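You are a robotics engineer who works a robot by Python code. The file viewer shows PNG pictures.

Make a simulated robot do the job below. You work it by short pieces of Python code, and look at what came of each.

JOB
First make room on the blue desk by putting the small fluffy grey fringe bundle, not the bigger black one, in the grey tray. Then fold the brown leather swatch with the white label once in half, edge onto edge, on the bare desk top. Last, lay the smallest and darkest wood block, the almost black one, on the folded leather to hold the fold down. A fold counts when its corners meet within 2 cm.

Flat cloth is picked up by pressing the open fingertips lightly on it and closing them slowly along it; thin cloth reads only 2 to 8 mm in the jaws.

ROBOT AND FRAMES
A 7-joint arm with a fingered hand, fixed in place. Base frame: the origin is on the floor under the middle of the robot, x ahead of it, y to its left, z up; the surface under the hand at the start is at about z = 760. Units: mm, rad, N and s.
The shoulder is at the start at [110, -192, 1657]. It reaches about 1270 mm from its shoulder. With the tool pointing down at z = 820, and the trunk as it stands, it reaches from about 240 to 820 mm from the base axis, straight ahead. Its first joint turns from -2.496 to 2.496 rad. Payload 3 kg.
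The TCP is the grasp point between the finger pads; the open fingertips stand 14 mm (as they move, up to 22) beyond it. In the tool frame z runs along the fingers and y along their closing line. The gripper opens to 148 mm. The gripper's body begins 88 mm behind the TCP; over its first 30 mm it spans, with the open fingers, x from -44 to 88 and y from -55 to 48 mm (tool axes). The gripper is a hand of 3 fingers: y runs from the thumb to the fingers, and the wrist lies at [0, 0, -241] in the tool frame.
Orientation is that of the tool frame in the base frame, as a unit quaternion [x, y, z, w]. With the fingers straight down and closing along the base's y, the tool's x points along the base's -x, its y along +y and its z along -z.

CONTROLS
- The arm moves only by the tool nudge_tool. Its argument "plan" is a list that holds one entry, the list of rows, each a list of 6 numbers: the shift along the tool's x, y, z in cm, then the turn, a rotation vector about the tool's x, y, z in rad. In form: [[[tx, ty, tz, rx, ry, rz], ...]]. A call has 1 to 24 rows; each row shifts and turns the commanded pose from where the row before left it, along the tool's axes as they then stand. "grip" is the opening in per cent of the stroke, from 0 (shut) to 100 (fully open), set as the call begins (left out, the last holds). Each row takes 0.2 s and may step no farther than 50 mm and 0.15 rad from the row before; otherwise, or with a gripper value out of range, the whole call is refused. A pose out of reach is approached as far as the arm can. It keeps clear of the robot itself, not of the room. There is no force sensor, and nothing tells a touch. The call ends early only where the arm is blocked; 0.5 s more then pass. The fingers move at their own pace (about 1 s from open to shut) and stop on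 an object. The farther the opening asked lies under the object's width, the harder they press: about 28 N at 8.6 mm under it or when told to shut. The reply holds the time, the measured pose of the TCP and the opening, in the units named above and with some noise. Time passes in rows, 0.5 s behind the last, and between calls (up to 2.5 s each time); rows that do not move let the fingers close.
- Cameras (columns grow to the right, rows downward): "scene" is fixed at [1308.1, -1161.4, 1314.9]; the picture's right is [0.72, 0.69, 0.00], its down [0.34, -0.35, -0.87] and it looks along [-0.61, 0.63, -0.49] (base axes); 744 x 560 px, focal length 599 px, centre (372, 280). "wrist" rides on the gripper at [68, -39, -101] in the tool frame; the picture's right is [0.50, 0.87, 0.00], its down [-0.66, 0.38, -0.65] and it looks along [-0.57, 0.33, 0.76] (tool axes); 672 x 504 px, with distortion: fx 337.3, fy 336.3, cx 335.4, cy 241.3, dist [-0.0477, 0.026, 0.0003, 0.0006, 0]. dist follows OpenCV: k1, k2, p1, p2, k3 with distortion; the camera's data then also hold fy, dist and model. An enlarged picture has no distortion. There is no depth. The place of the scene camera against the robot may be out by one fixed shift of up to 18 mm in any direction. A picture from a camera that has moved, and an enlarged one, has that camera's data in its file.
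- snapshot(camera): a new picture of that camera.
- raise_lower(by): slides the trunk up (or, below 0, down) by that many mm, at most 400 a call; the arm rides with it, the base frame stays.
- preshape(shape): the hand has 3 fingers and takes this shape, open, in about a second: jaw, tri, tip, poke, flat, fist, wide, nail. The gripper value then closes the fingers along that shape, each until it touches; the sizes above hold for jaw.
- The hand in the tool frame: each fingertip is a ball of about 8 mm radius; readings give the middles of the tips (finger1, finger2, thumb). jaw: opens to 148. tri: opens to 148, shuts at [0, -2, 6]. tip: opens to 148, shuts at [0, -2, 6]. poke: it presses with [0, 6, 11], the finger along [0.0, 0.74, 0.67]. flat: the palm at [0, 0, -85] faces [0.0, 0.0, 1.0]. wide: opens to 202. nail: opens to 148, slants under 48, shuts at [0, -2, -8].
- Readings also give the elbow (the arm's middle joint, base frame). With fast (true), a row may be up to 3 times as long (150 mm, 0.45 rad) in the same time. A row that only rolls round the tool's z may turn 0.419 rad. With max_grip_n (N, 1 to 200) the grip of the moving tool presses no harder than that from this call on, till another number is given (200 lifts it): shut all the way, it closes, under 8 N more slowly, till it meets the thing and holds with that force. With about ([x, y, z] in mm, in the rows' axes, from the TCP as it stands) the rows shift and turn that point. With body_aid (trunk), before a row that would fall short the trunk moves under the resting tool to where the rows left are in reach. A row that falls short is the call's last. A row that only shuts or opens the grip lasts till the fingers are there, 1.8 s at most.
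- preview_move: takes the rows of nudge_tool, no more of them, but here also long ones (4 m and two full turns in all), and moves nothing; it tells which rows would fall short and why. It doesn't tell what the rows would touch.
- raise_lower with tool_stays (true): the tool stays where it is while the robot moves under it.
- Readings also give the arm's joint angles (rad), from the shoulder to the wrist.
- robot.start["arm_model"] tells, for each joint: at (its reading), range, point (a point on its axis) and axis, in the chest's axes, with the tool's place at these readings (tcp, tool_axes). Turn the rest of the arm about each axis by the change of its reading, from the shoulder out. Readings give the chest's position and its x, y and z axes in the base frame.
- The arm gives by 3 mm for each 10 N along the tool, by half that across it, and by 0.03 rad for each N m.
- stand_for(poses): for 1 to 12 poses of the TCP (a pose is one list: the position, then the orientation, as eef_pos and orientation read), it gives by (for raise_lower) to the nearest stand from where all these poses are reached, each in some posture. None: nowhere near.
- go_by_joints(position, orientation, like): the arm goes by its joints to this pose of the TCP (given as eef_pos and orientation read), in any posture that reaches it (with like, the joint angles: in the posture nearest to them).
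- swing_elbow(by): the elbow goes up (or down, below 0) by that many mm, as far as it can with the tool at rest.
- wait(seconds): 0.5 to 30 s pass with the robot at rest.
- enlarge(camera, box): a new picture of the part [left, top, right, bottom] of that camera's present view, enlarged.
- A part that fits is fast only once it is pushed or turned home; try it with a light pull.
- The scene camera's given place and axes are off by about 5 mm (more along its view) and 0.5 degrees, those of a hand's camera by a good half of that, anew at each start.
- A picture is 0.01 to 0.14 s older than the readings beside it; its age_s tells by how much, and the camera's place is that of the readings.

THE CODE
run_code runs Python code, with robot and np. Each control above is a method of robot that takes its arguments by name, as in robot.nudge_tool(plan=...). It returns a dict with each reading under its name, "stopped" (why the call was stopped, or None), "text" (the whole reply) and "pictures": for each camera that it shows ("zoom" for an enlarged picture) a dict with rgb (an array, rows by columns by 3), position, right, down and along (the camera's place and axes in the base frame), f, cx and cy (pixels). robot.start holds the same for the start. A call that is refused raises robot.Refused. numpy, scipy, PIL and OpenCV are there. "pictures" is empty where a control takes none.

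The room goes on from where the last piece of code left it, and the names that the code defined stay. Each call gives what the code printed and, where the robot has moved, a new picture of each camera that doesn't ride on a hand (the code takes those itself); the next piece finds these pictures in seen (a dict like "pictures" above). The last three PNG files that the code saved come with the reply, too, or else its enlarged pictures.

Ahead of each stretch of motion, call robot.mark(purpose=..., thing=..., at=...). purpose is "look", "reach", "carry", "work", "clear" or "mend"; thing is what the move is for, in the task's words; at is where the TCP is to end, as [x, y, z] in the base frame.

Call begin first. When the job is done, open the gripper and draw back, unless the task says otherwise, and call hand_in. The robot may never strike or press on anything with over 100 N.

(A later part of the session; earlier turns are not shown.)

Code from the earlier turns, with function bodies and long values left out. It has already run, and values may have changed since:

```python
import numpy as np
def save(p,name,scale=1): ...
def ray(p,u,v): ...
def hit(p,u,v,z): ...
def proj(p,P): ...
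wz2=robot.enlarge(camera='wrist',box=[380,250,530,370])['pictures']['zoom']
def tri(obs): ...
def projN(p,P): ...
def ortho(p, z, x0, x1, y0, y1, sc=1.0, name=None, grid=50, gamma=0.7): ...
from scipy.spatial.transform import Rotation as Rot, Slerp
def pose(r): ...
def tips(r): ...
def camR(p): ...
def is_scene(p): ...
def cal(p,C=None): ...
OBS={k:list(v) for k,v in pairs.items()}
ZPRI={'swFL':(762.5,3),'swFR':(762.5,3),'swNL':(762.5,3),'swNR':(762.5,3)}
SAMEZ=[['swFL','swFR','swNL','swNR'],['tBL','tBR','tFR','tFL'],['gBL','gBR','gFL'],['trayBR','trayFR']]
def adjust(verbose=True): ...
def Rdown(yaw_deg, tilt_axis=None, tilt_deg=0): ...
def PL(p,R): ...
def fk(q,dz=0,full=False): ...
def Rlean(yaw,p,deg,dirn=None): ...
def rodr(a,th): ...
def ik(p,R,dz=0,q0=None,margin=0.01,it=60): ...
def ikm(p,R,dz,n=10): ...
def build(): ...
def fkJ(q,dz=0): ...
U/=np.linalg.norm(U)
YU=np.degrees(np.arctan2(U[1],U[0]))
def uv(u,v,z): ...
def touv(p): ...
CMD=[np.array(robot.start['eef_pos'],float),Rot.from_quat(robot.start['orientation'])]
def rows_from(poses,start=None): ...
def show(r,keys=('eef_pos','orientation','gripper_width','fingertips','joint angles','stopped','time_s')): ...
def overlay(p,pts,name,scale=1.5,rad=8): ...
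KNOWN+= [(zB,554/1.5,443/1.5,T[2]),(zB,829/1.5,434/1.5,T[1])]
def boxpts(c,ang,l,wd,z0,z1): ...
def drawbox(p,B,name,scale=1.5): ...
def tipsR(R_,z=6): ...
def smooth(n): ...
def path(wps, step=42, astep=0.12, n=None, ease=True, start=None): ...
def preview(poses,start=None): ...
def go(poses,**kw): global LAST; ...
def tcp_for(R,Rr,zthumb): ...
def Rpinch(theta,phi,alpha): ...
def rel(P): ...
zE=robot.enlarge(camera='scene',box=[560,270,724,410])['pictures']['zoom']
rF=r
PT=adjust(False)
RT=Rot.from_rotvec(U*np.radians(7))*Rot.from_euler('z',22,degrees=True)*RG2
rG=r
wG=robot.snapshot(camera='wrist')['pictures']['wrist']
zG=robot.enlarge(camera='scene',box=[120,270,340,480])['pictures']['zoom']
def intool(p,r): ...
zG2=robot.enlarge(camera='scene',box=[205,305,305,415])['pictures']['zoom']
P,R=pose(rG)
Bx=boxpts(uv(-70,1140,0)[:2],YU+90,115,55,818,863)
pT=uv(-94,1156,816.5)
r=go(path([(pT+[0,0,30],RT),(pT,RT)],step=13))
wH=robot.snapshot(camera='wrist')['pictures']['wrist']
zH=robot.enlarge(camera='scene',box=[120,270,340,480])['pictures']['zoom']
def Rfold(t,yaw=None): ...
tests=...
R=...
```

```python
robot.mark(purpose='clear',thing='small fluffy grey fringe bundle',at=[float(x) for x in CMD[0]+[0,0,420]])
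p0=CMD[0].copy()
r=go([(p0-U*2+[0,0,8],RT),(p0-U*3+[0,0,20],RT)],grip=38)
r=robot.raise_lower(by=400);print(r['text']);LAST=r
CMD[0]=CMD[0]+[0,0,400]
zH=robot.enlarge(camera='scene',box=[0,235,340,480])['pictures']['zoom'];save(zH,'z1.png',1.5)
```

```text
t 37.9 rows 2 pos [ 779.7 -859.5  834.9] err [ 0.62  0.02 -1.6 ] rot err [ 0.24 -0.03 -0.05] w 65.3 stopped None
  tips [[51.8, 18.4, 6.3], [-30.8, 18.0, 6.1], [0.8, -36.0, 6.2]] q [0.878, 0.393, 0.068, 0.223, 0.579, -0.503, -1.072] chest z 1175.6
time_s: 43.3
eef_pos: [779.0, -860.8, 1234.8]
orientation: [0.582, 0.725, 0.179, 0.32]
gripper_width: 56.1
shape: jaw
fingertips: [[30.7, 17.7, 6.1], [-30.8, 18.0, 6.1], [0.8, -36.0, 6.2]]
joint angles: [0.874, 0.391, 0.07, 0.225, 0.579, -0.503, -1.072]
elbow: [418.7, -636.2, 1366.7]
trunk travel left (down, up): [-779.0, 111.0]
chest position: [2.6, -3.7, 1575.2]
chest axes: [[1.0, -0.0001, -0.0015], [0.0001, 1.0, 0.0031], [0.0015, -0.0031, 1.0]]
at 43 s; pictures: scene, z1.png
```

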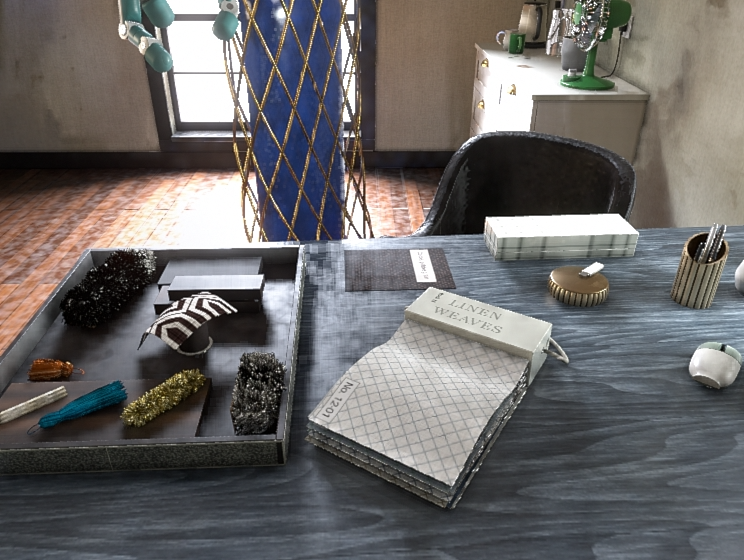

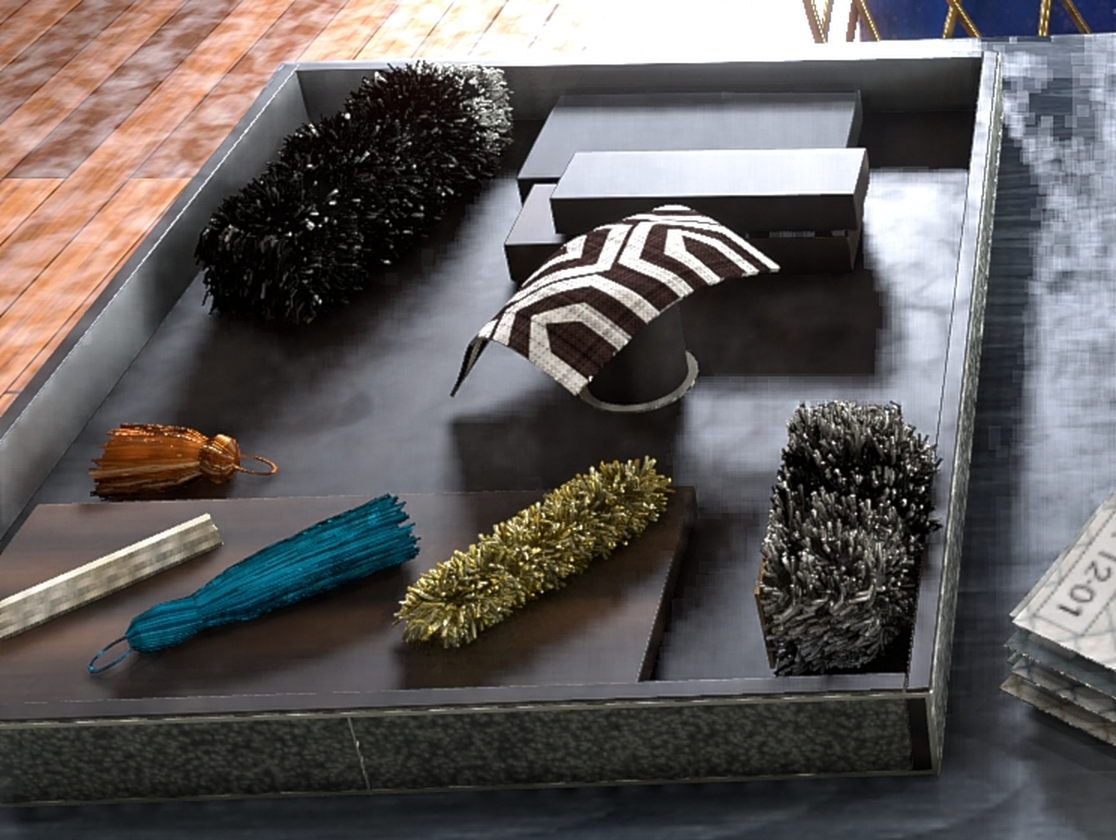

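```python
for k in ('swFL','swNL','swNR','swFR'):print(k,touv(PT[k]))
zI=robot.enlarge(camera='scene',box=[205,335,315,455])['pictures']['zoom'];save(zI,'z1.png',1.3)
RP=Rfold(-2.0)   # thumb side a little higher?
print('tips',RP.apply(tipsR(35.7))[:,2])
Rm=Slerp([0,1],Rot.concatenate([RT,RP]))
pP=uv(238,753,815)
ps=path([([760,-600,1080],Rm(0.4)),(pP+[5,-45,95],Rm(0.9)),(pP,RP)],step=44,astep=0.1)
q=np.array(LAST['joint angles'])
for p,R in ps:
    q,e,er=ik(p,R,0,q,it=100);print(p,q,round(e+300*er,1))
print(len(ps),preview(ps))
```

```text
swFL [ 48.03 672.27 761.52]
swNL [ 47.61 833.23 761.43]
swNR [247.92 833.52 761.53]
swFR [248.45 672.26 761.61]
tips [-6.62 -6.62 -4.75]
[ 778.7  -842.68 1227.68] [ 0.86  0.38  0.07  0.25  0.57 -0.52 -1.05] 0.0
[ 777.57 -811.09 1210.63] [ 0.83  0.36  0.08  0.28  0.56 -0.55 -1.02] 0.0
[ 775.65 -774.28 1189.96] [ 0.79  0.33  0.09  0.31  0.55 -0.57 -0.99] 0.0
[ 773.18 -737.87 1168.66] [ 0.76  0.31  0.09  0.34  0.53 -0.59 -0.97] 0.0
[ 770.24 -701.87 1146.73] [ 0.72  0.28  0.1   0.36  0.52 -0.61 -0.95] 0.0
[ 766.93 -666.27 1124.21] [ 0.68  0.26  0.1   0.38  0.5  -0.62 -0.94] 0.0
[ 763.35 -631.08 1101.1 ] [ 0.64  0.24  0.11  0.4   0.48 -0.63 -0.92] 0.0
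[ 759.58 -596.27 1077.44] [ 0.59  0.22  0.11  0.42  0.46 -0.65 -0.92] 0.0
[ 754.44 -561.34 1054.23] [ 0.53  0.21  0.12  0.42  0.44 -0.66 -0.91] 0.0
[ 747.79 -526.38 1031.46] [ 0.48  0.2   0.12  0.43  0.42 -0.67 -0.91] 0.0
[ 740.32 -491.87 1008.25] [ 0.4   0.18  0.15  0.44  0.43 -0.68 -0.89] 0.0
[ 732.68 -458.33  983.71] [ 0.31  0.17  0.19  0.43  0.48 -0.68 -0.86] 0.0
[ 725.57 -426.48  956.88] [ 0.23  0.16  0.21  0.43  0.48 -0.68 -0.85] 0.0
[ 719.88 -397.51  926.7 ] [ 0.16  0.16  0.21  0.41  0.44 -0.68 -0.87] 0.0
[ 716.51 -373.37  892.26] [ 0.1   0.15  0.2   0.39  0.39 -0.66 -0.89] 0.0
[ 714.25 -354.64  854.47] [ 0.05  0.15  0.19  0.36  0.34 -0.64 -0.9 ] 0.0
[ 713.23 -343.83  826.96] [ 0.02  0.16  0.18  0.34  0.31 -0.61 -0.92] 0.0
[ 712.94 -339.66  815.  ] [ 0.01  0.16  0.18  0.32  0.29 -0.6  -0.93] 0.0
18 every row is in reach
fingertips at the last pose, as now bent (base frame): [[702.0, -306.0, 807.0], [748.0, -348.0, 807.0], [688.0, -366.0, 809.0]]
at 43 s; pictures: scene, z1.png
```

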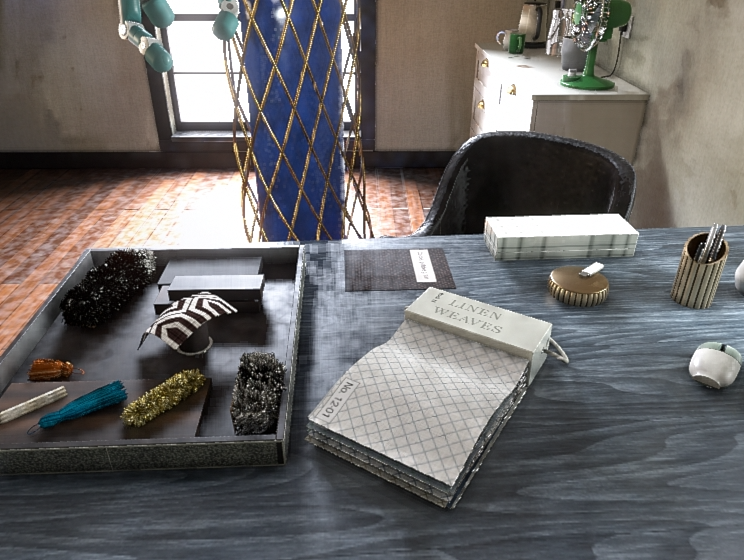

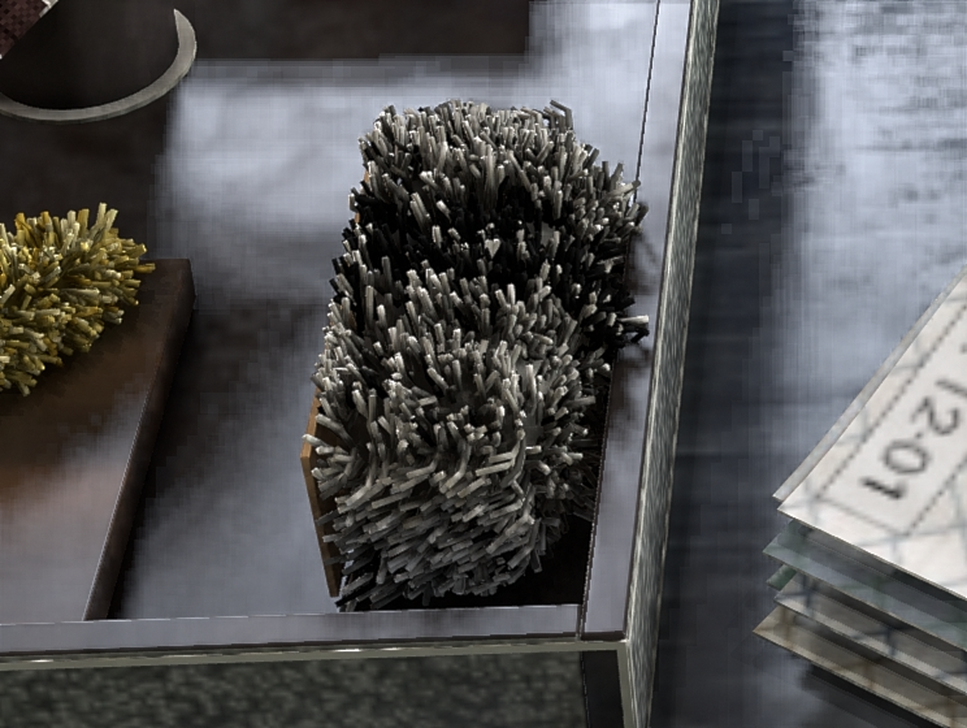

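```python
robot.mark(purpose='reach',thing='brown leather swatch, right edge',at=[float(x) for x in uv(238,753,773)])
r=go(ps,grip=38,max_grip_n=30);rJ=r
print([touv(t) for t in tips(r)])
wJ=robot.snapshot(camera='wrist')['pictures']['wrist']
SW=[PT[k] for k in ('swFL','swNL','swNR','swFR')]
overlay(wJ,SW+list(tips(r)),'w.png',rad=3)
zJ=robot.enlarge(camera='scene',box=[330,190,500,320])['pictures']['zoom'];overlay(zJ,list(tips(r)),'z1.png')
```

```text
t 47.4 rows 18 pos [ 713.9 -341.3  812.8] err [ 0.96 -1.64 -2.2 ] rot err [0.16 0.01 0.05] w 56.1 stopped None
  tips [[30.7, 17.7, 6.1], [-30.8, 18.0, 6.1], [0.8, -36.0, 6.2]] q [0.105, 0.164, 0.099, 0.321, 0.15, -0.6, -0.99] chest z 1577.8
[array([254.91, 724.09, 806.18]), array([255.26, 785.59, 806.05]), array([201.26, 754.04, 807.79])]
at 47 s; pictures: scene, w.png, z1.png
```

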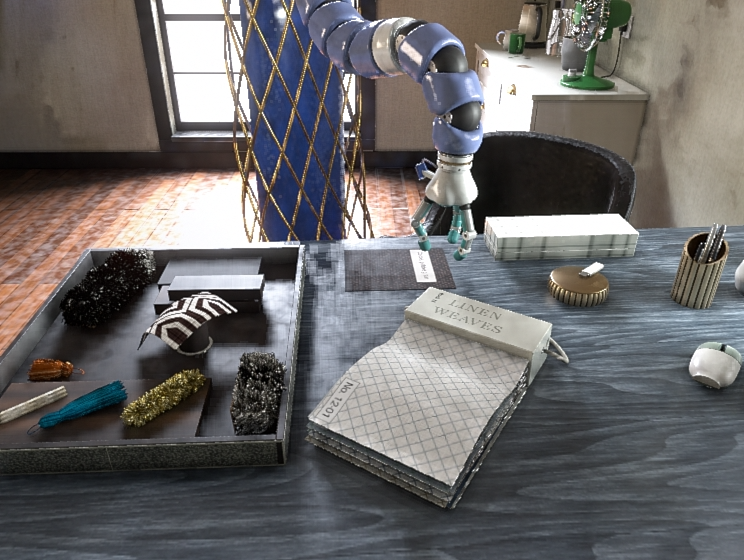

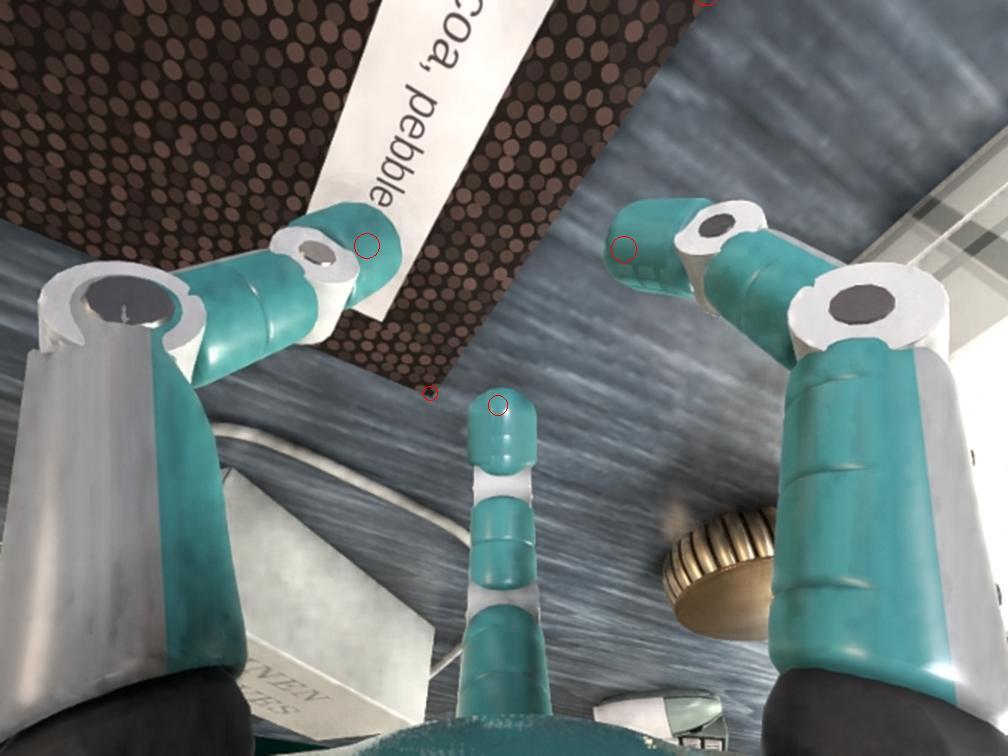

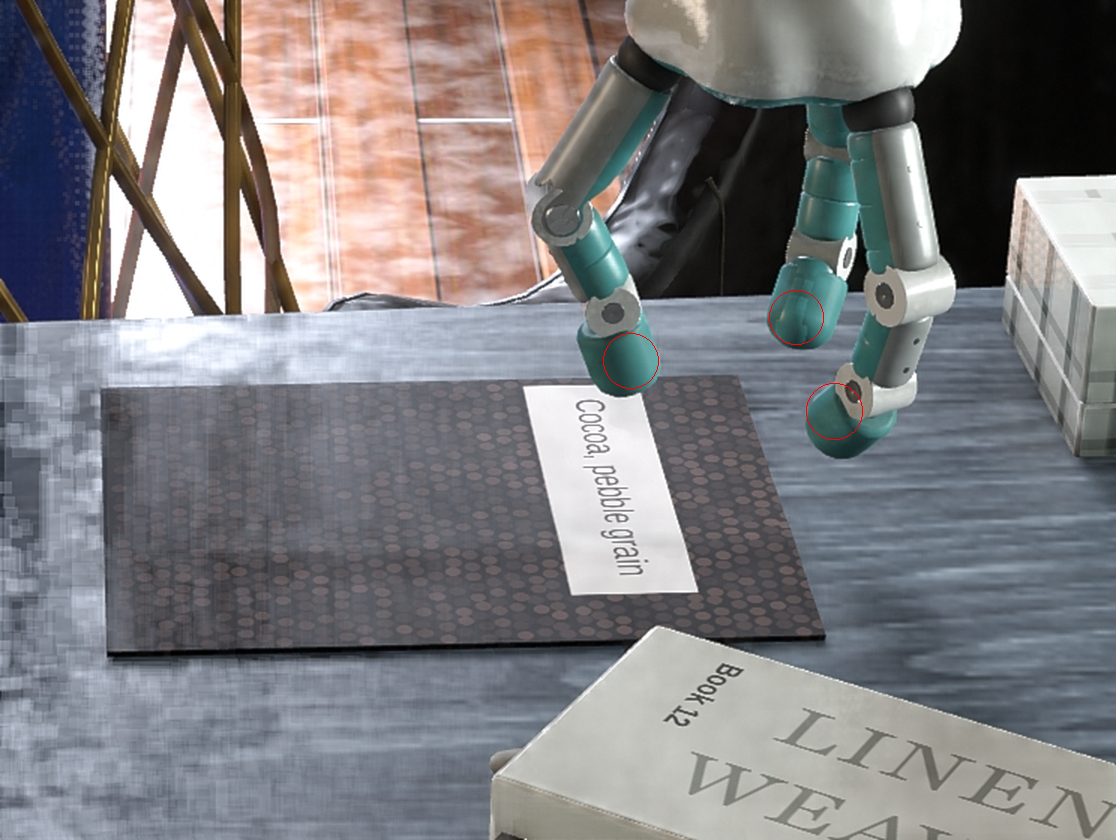

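```python
wz=robot.enlarge(camera='wrist',box=[130,180,370,360])['pictures']['zoom'];save(wz,'z1.png',1.5)
zs=robot.enlarge(camera='scene',box=[400,255,470,305])['pictures']['zoom'];save(zs,'z2.png',1.5)
print({k:v for k,v in wz.items() if k!='rgb'})
```

```text
{'position': array([ 638.6, -321.1,  914.6]), 'right': array([ 0.22,  0.97, -0.03]), 'down': array([ 0.75, -0.15,  0.64]), 'along': array([ 0.62, -0.16, -0.77]), 'f': 928.2, 'cx': 576.1, 'cy': 172.0, 'age_s': 0.022}
at 47 s; pictures: z1.png, z2.png
```

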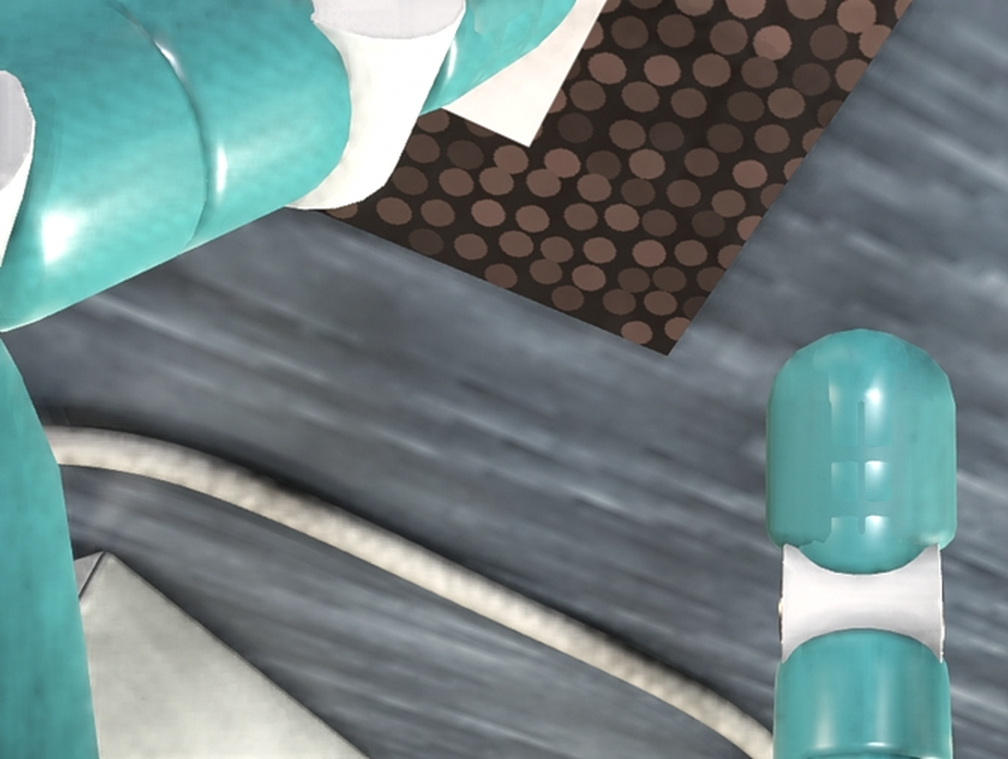

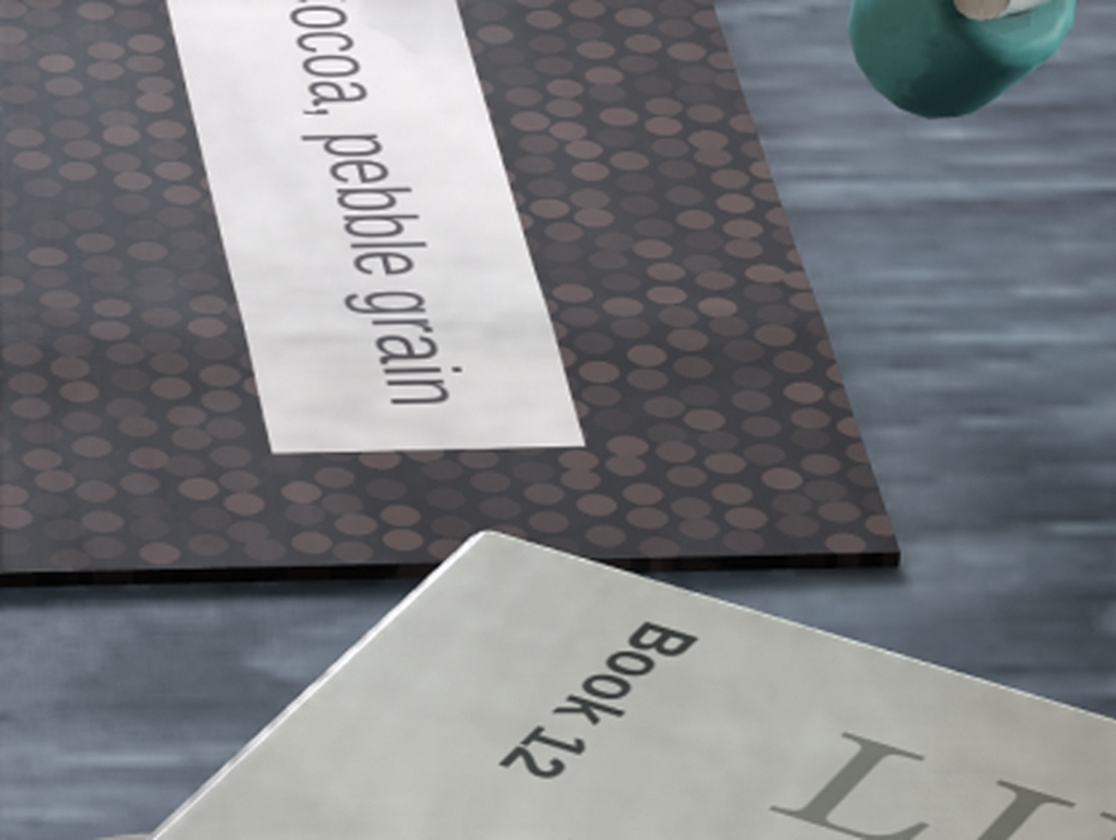

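```python
OBS['swNR']+=[(wz,668/1.5,355/1.5),(zs,899/1.5,551/1.5)]
OBS['lab']=[(wz,528/1.5,147/1.5),(zs,584/1.5,446/1.5),(wz2,295/1.5,550/1.5)]
OBS['bookl']=[(wz,104/1.5,552/1.5),(zs,485/1.5,530/1.5)]
SAMEZ[0].append('lab')
T=tips(rJ)
KNOWN+=[(wz,861/1.5,402/1.5,T[1]),(zJ,628/1.5,364/1.5,T[2]),(zJ,798/1.5,319/1.5,T[0]),(zJ,838/1.5,420/1.5,T[1])]
for k in ZPRI: ZPRI[k]=(762,6)
PT=adjust()
for k in ('swFL','swNL','swNR','swFR','lab'):print(k,touv(PT[k]))
wJc=cal(wJ)
for u,v in [(706,0),(600,152),(520,272)]:print(touv(hit(wJc,u/1.5,v/1.5,PT['lab'][2])))
print(zs['f'])
```

```text
cost 18.959894574802824 s [ 0.21 13.03 -0.05] [ 0.01  0.24 -0.17] w [1.16 3.06 1.44] [-0.08  0.11  0.05]
swFL [ 524.3  -423.84  761.73] [0.3, 0.3]
swNL [ 641.51 -533.81  761.63] [0.1, 0.1]
swNR [ 779.02 -387.07  761.77] [1.0, 0.7, 1.1, 0.7]
swFR [ 661.   -277.13  761.83] [0.1, 0.1]
tBL [ 460.91 -757.19  811.15] [0.4, 0.4]
tBR [ 564.46 -650.    811.16] [0.4, 0.4]
tFR [ 601.05 -683.92  811.55] [0.5, 0.5]
tFL [ 496.59 -791.27  811.39] [0.1, 0.1]
gBL [ 354.62 -710.23  786.38] [0.8, 0.8]
gBR [ 470.76 -585.78  786.54] [0.3, 0.3]
gFL [ 424.22 -773.96  786.5 ] [0.2, 0.2]
mBL [ 439.42 -771.74  788.61] [0.3, 0.3]
mFL [ 483.49 -813.46  788.58] [0.4, 0.4]
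trayBR [ 510.95 -514.63  801.31] [1.1, 1.1]
trayFR [ 888.12 -866.53  801.38] [0.5, 0.5]
bookc [ 986.68 -426.66  799.37] [1.2, 1.2]
mouseL [1175.36 -362.55  766.58] [1.0, 1.0]
lab [ 738.22 -393.4   761.79] [0.3, 0.6, 0.4]
bookl [ 773.08 -463.81  793.5 ] [2.2, 2.2]
swFL [ 47.76 672.5  761.73]
swNL [ 47.31 833.22 761.63]
swNR [248.41 833.66 761.77]
swFR [248.28 672.37 761.83]
lab [215.95 808.14 761.79]
[248.92 673.38 761.79]
[248.75 716.69 761.79]
[249.6  763.35 761.79]
6368.0
at 47 s; pictures: none, as the robot has not moved
```

```python
pP=uv(240,752,775.5)
r=go(path([(pP+[0,0,8],RP),(pP,RP)],step=10))
print([touv(t) for t in tips(r)])
def look(r,box=[330,200,490,320],w=True,name='z1.png'):
    z=robot.enlarge(camera='scene',box=box)['pictures']['zoom'];save(z,name,1.5)
    ww=None
    if w:
        ww=robot.snapshot(camera='wrist')['pictures']['wrist'];save(ww,'w.png',1.5)
    return z,ww
zK,wK=look(r,[395,225,485,295])
```

```text
t 48.9 rows 6 pos [ 714.7 -338.5  776.2] err [ 1.12 -0.99  0.7 ] rot err [0.31 0.08 0.05] w 56.2 stopped None
  tips [[30.7, 17.7, 6.1], [-30.8, 18.0, 6.1], [0.8, -36.0, 6.2]] q [0.089, 0.173, 0.096, 0.281, 0.141, -0.557, -0.997] chest z 1577.9
[array([257.52, 722.75, 769.68]), array([257.86, 784.25, 769.39]), array([203.86, 752.7 , 771.16])]
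at 49 s; pictures: scene, z1.png, w.png
```

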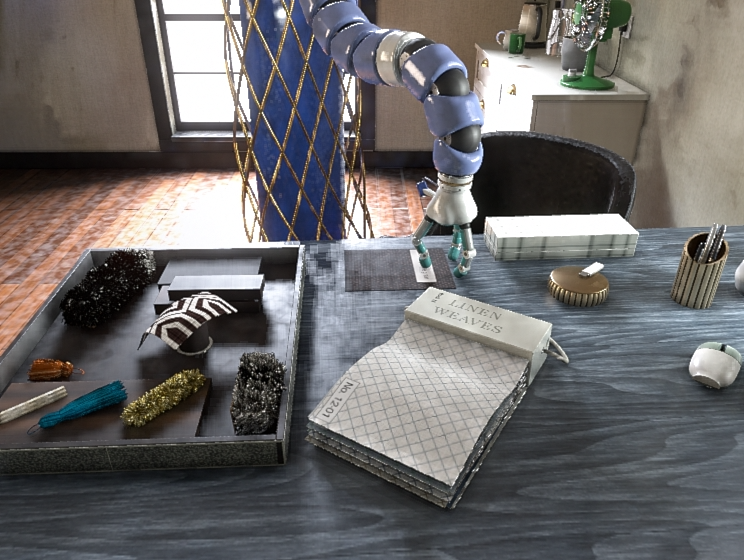

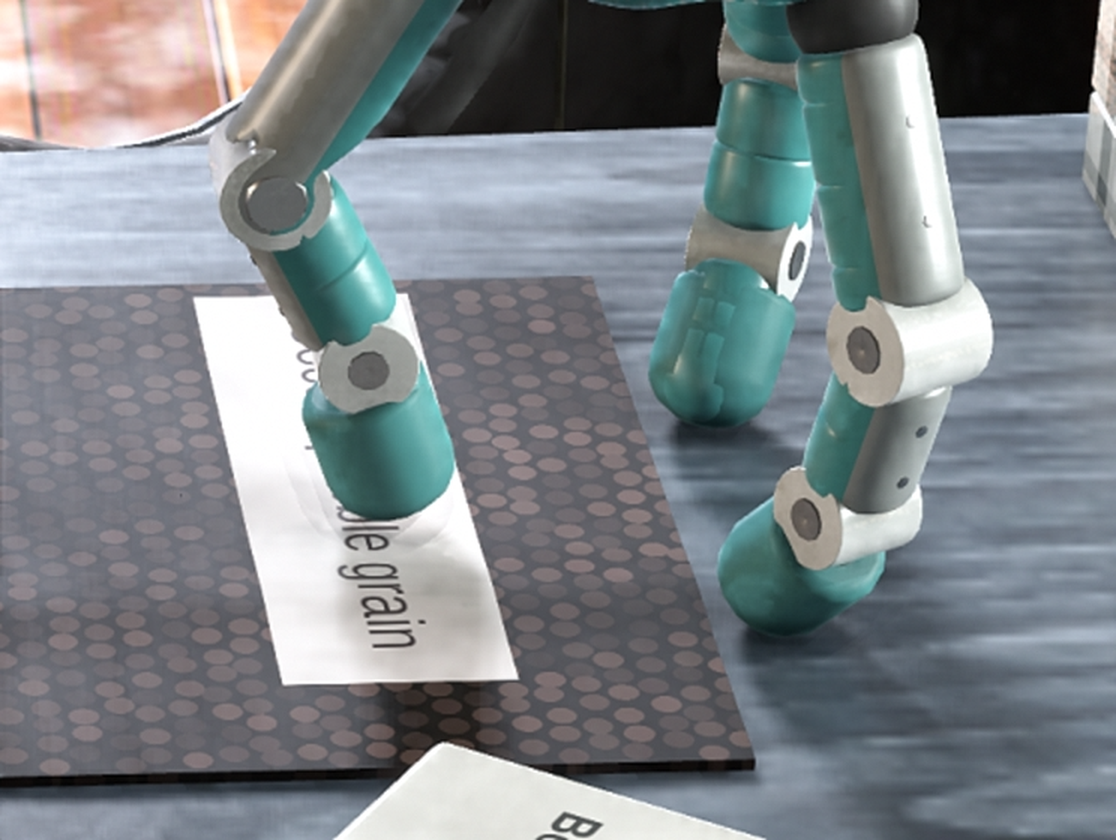

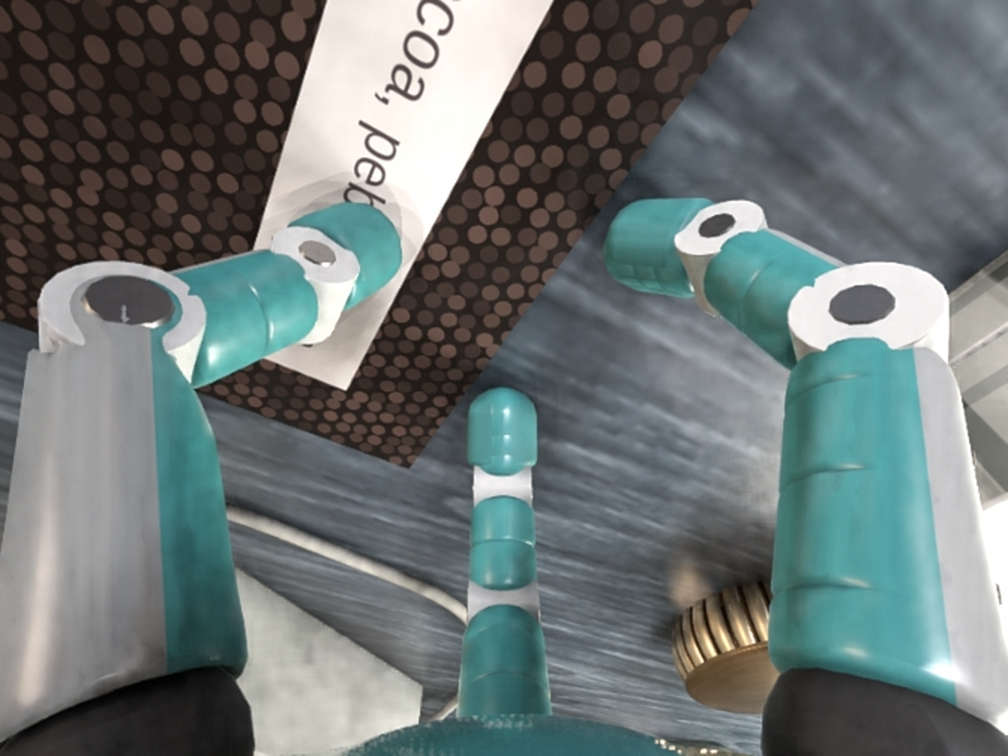

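```python
pP=uv(240,752,772.3)
r=go([(pP+[0,0,1.2],RP),(pP,RP)])
print([touv(t) for t in tips(r)])
zK,wK=look(r,[395,225,485,295])
```

```text
t 49.9 rows 2 pos [ 714.1 -337.   776.2] err [0.52 0.51 3.9 ] rot err [ 0.29 -0.28  0.2 ] w 57.1 stopped None
  tips [[32.4, 18.3, 3.8], [-30.6, 17.9, 4.5], [0.8, -36.0, 6.2]] q [0.091, 0.173, 0.096, 0.281, 0.143, -0.553, -0.998] chest z 1578.2
[array([258.81, 719.57, 771.89]), array([258.6 , 782.57, 771.21]), array([204.57, 751.36, 771.  ])]
at 50 s; pictures: scene, z1.png, w.png
```

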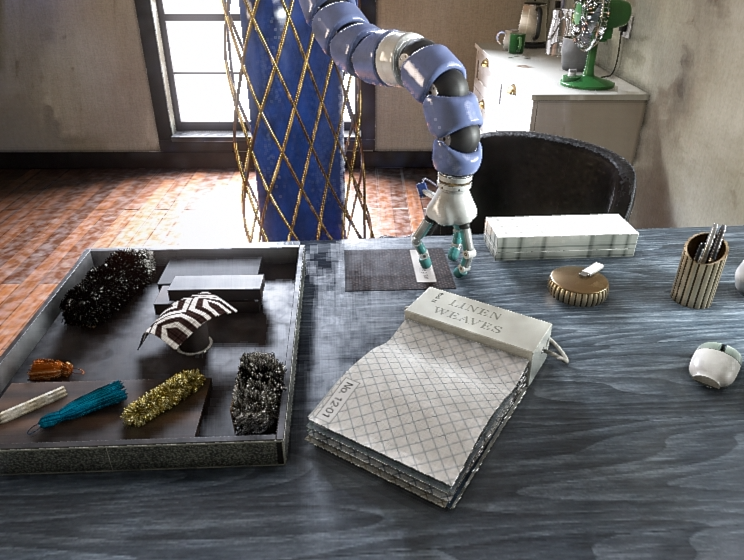

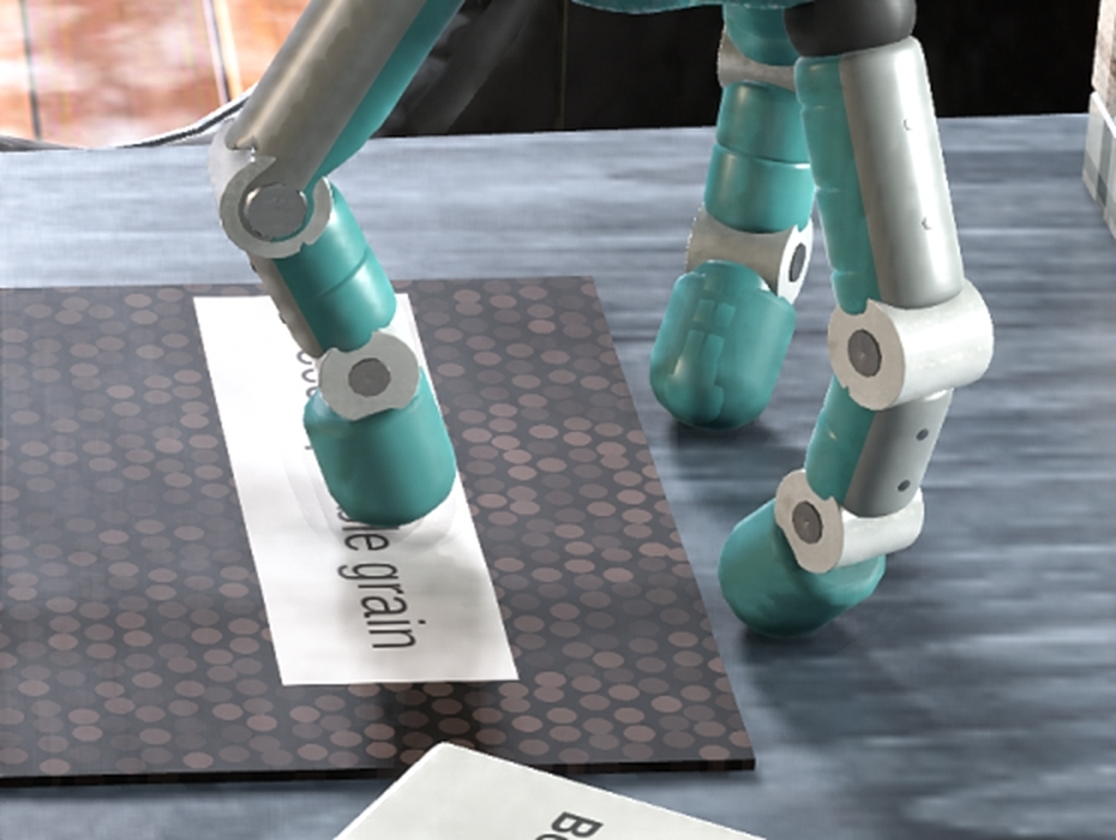

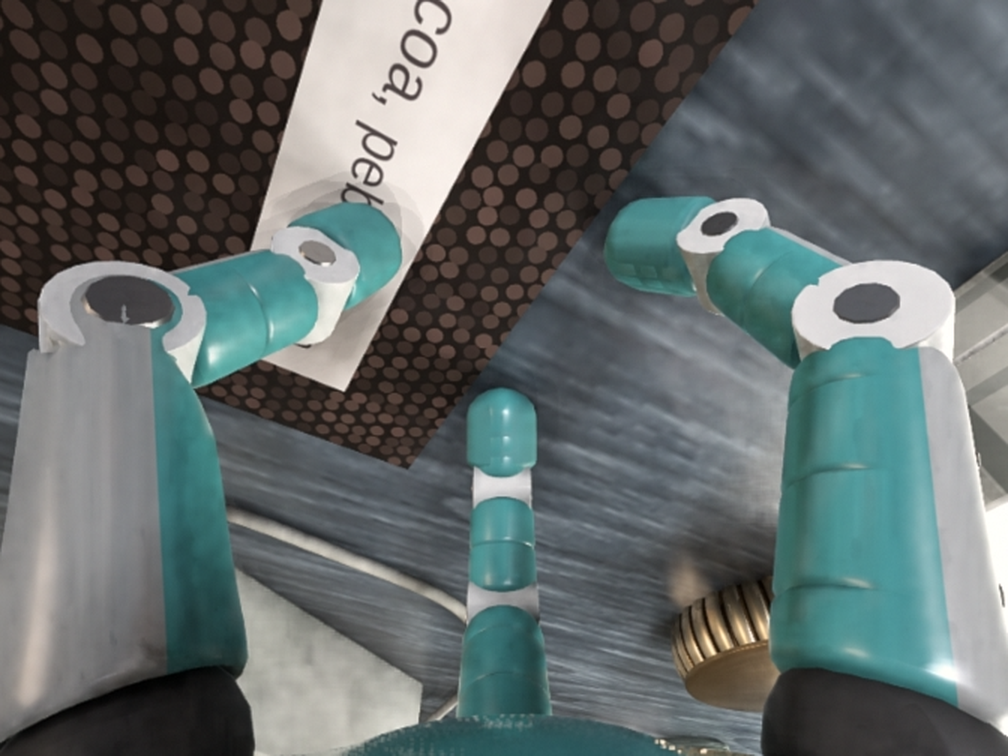

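```python
RP=Rfold(0.3)
pP=uv(240,752,773.0)
r=go([(pP,RP)])
print([touv(t) for t in tips(r)])
r=go([(pP,RP)],grip=29,max_grip_n=15)
print([touv(t) for t in tips(r)])
zK,wK=look(r,[395,225,485,295])
```

```text
t 50.8 rows 1 pos [ 713.5 -338.1  775.4] err [-0.08 -0.59  2.4 ] rot err [-0.15  0.06  0.09] w 55.8 stopped None
  tips [[31.5, 17.9, 6.1], [-30.6, 19.1, 5.8], [0.8, -36.0, 6.2]] q [0.112, 0.168, 0.093, 0.288, 0.164, -0.552, -1.009] chest z 1578.2
[array([257.38, 720.82, 769.31]), array([258.68, 782.92, 769.68]), array([203.53, 751.61, 769.11])]
t 52.3 rows 1 pos [ 715.6 -336.8  775.1] err [2.02 0.71 2.1 ] rot err [-0.09 -0.09  0.2 ] w 38.8 stopped None
  tips [[23.0, 13.5, 5.0], [-21.8, 12.4, 5.0], [-0.4, -24.6, 5.3]] q [0.112, 0.166, 0.093, 0.288, 0.166, -0.55, -1.009] chest z 1578.3
[array([255.35, 729.96, 770.12]), array([254.4 , 774.76, 770.21]), array([217.33, 753.49, 769.67])]
at 53 s; pictures: scene, z1.png, w.png
```

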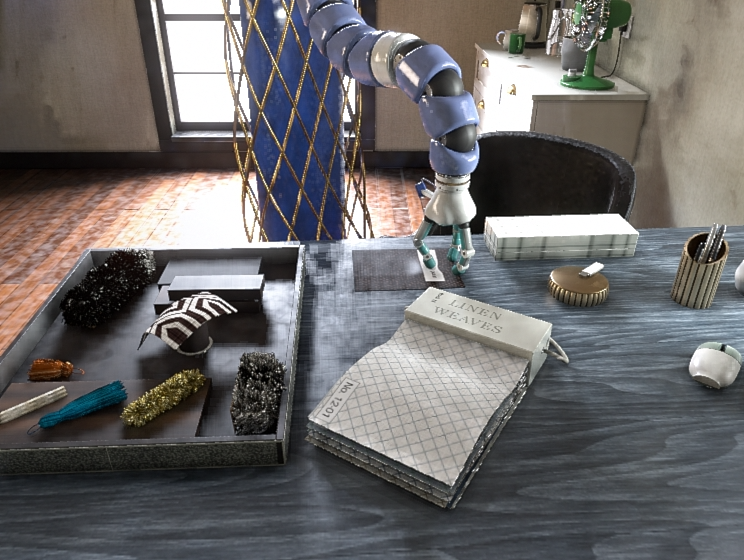

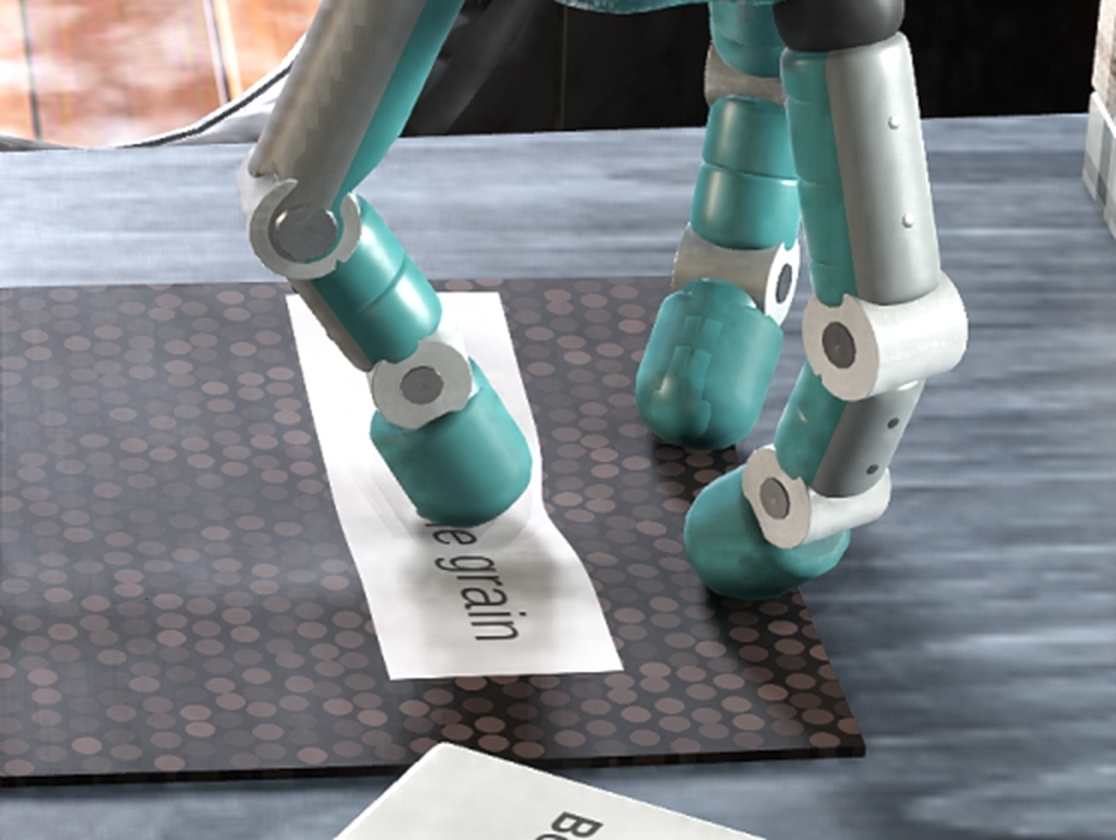

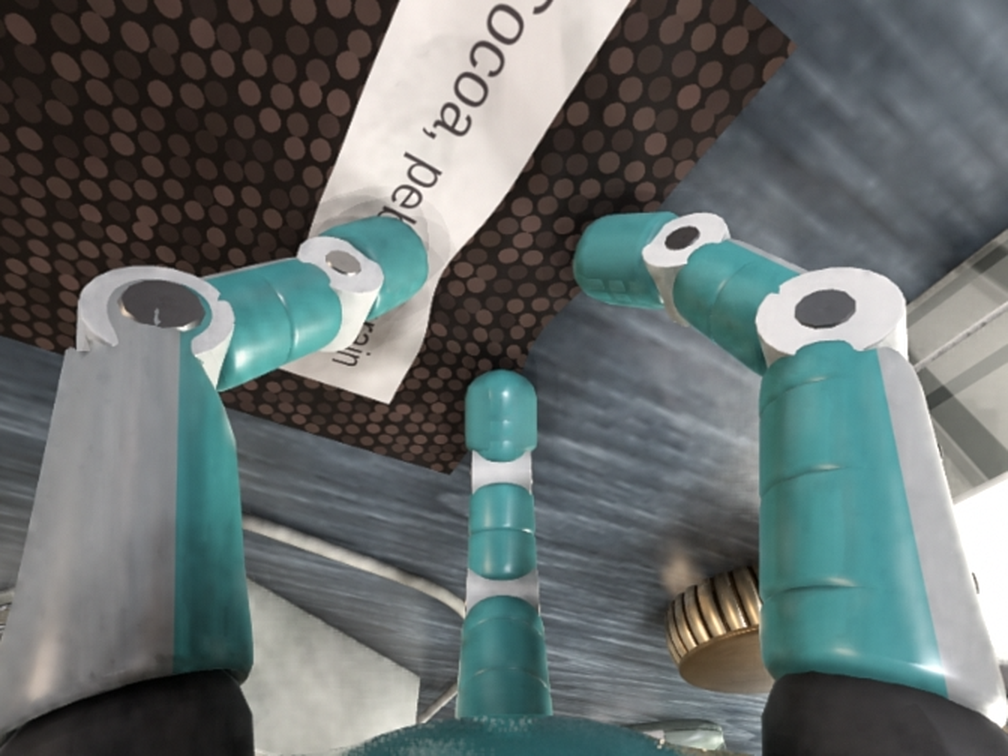

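```python
r=go([(pP,RP)],grip=18,max_grip_n=15)
print([touv(t) for t in tips(r)])
zK,wK=look(r,[395,225,485,295])
```

```text
t 53.5 rows 1 pos [ 712.8 -337.6  775.3] err [-0.78 -0.09  2.3 ] rot err [-0.09 -0.09  0.09] w 31.4 stopped None
  tips [[15.5, 8.6, 3.3], [-16.0, 9.1, 2.4], [-0.3, -20.3, 3.8]] q [0.112, 0.168, 0.093, 0.286, 0.166, -0.55, -1.009] chest z 1578.0
[array([248.  , 735.99, 772.01]), array([248.54, 767.48, 772.98]), array([219.13, 751.83, 771.4 ])]
at 54 s; pictures: scene, z1.png, w.png
```

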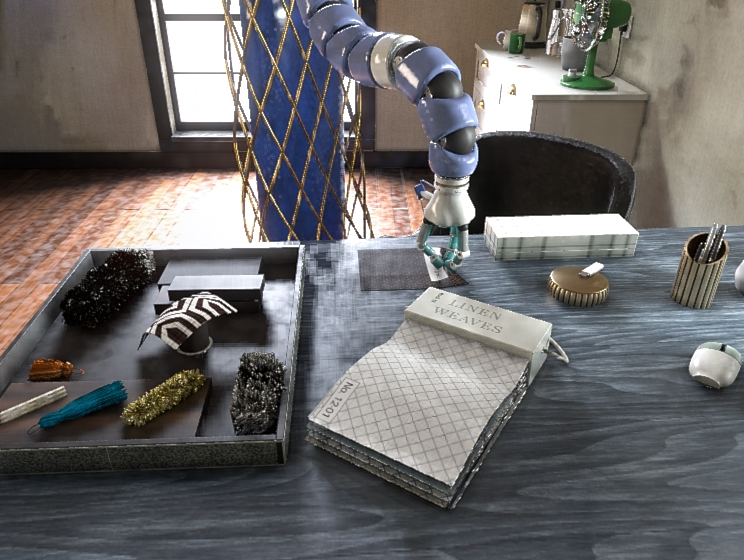

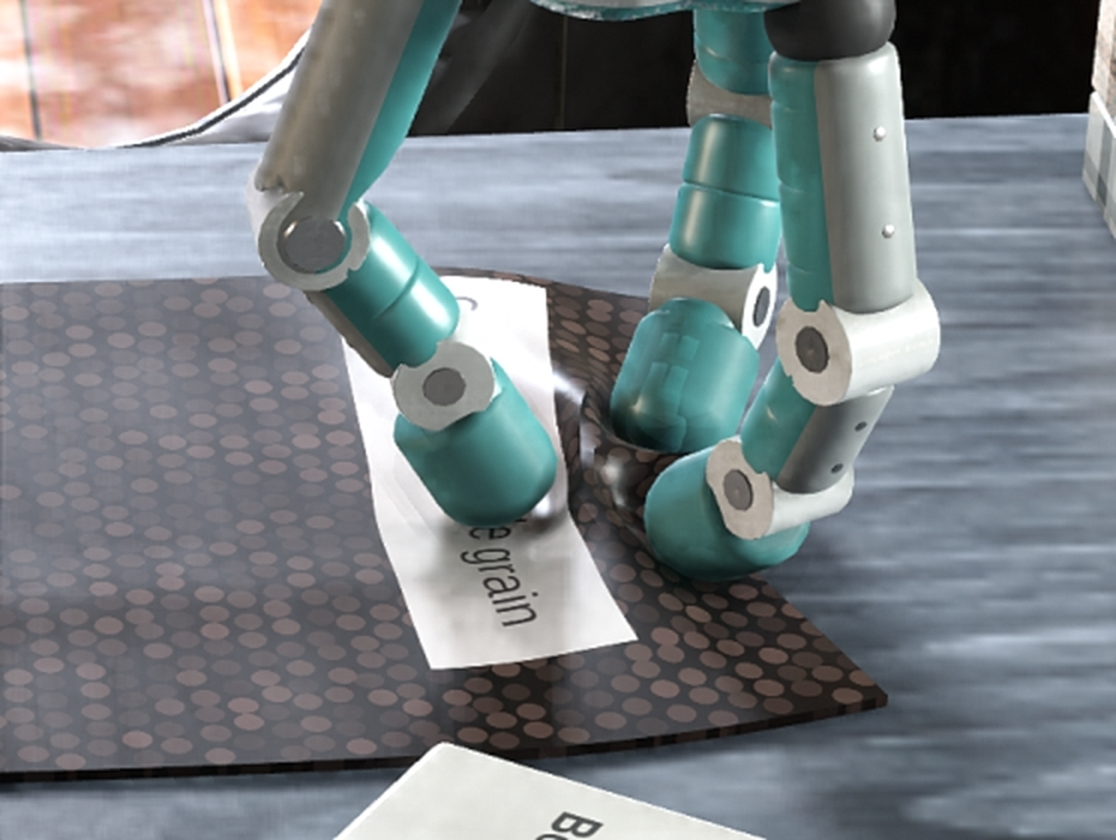

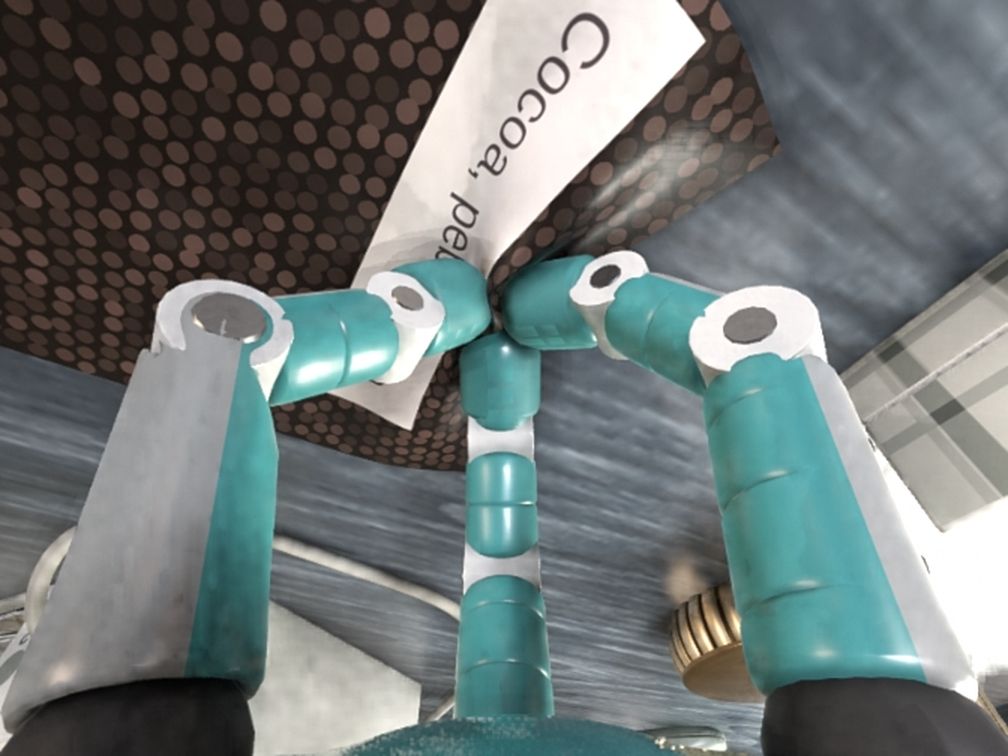

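```python
rr=robot.snapshot(camera='wrist');show(rr)
zK,wK=look(rr,[400,230,480,295])
wz=robot.enlarge(camera='wrist',box=[240,130,440,280])['pictures']['zoom'];save(wz,'z2.png',1.5)
```

```text
{'eef_pos': None, 'orientation': None, 'gripper_width': None, 'fingertips': None, 'joint angles': None, 'stopped': None, 'time_s': None}
at 54 s; pictures: z1.png, w.png, z2.png
```

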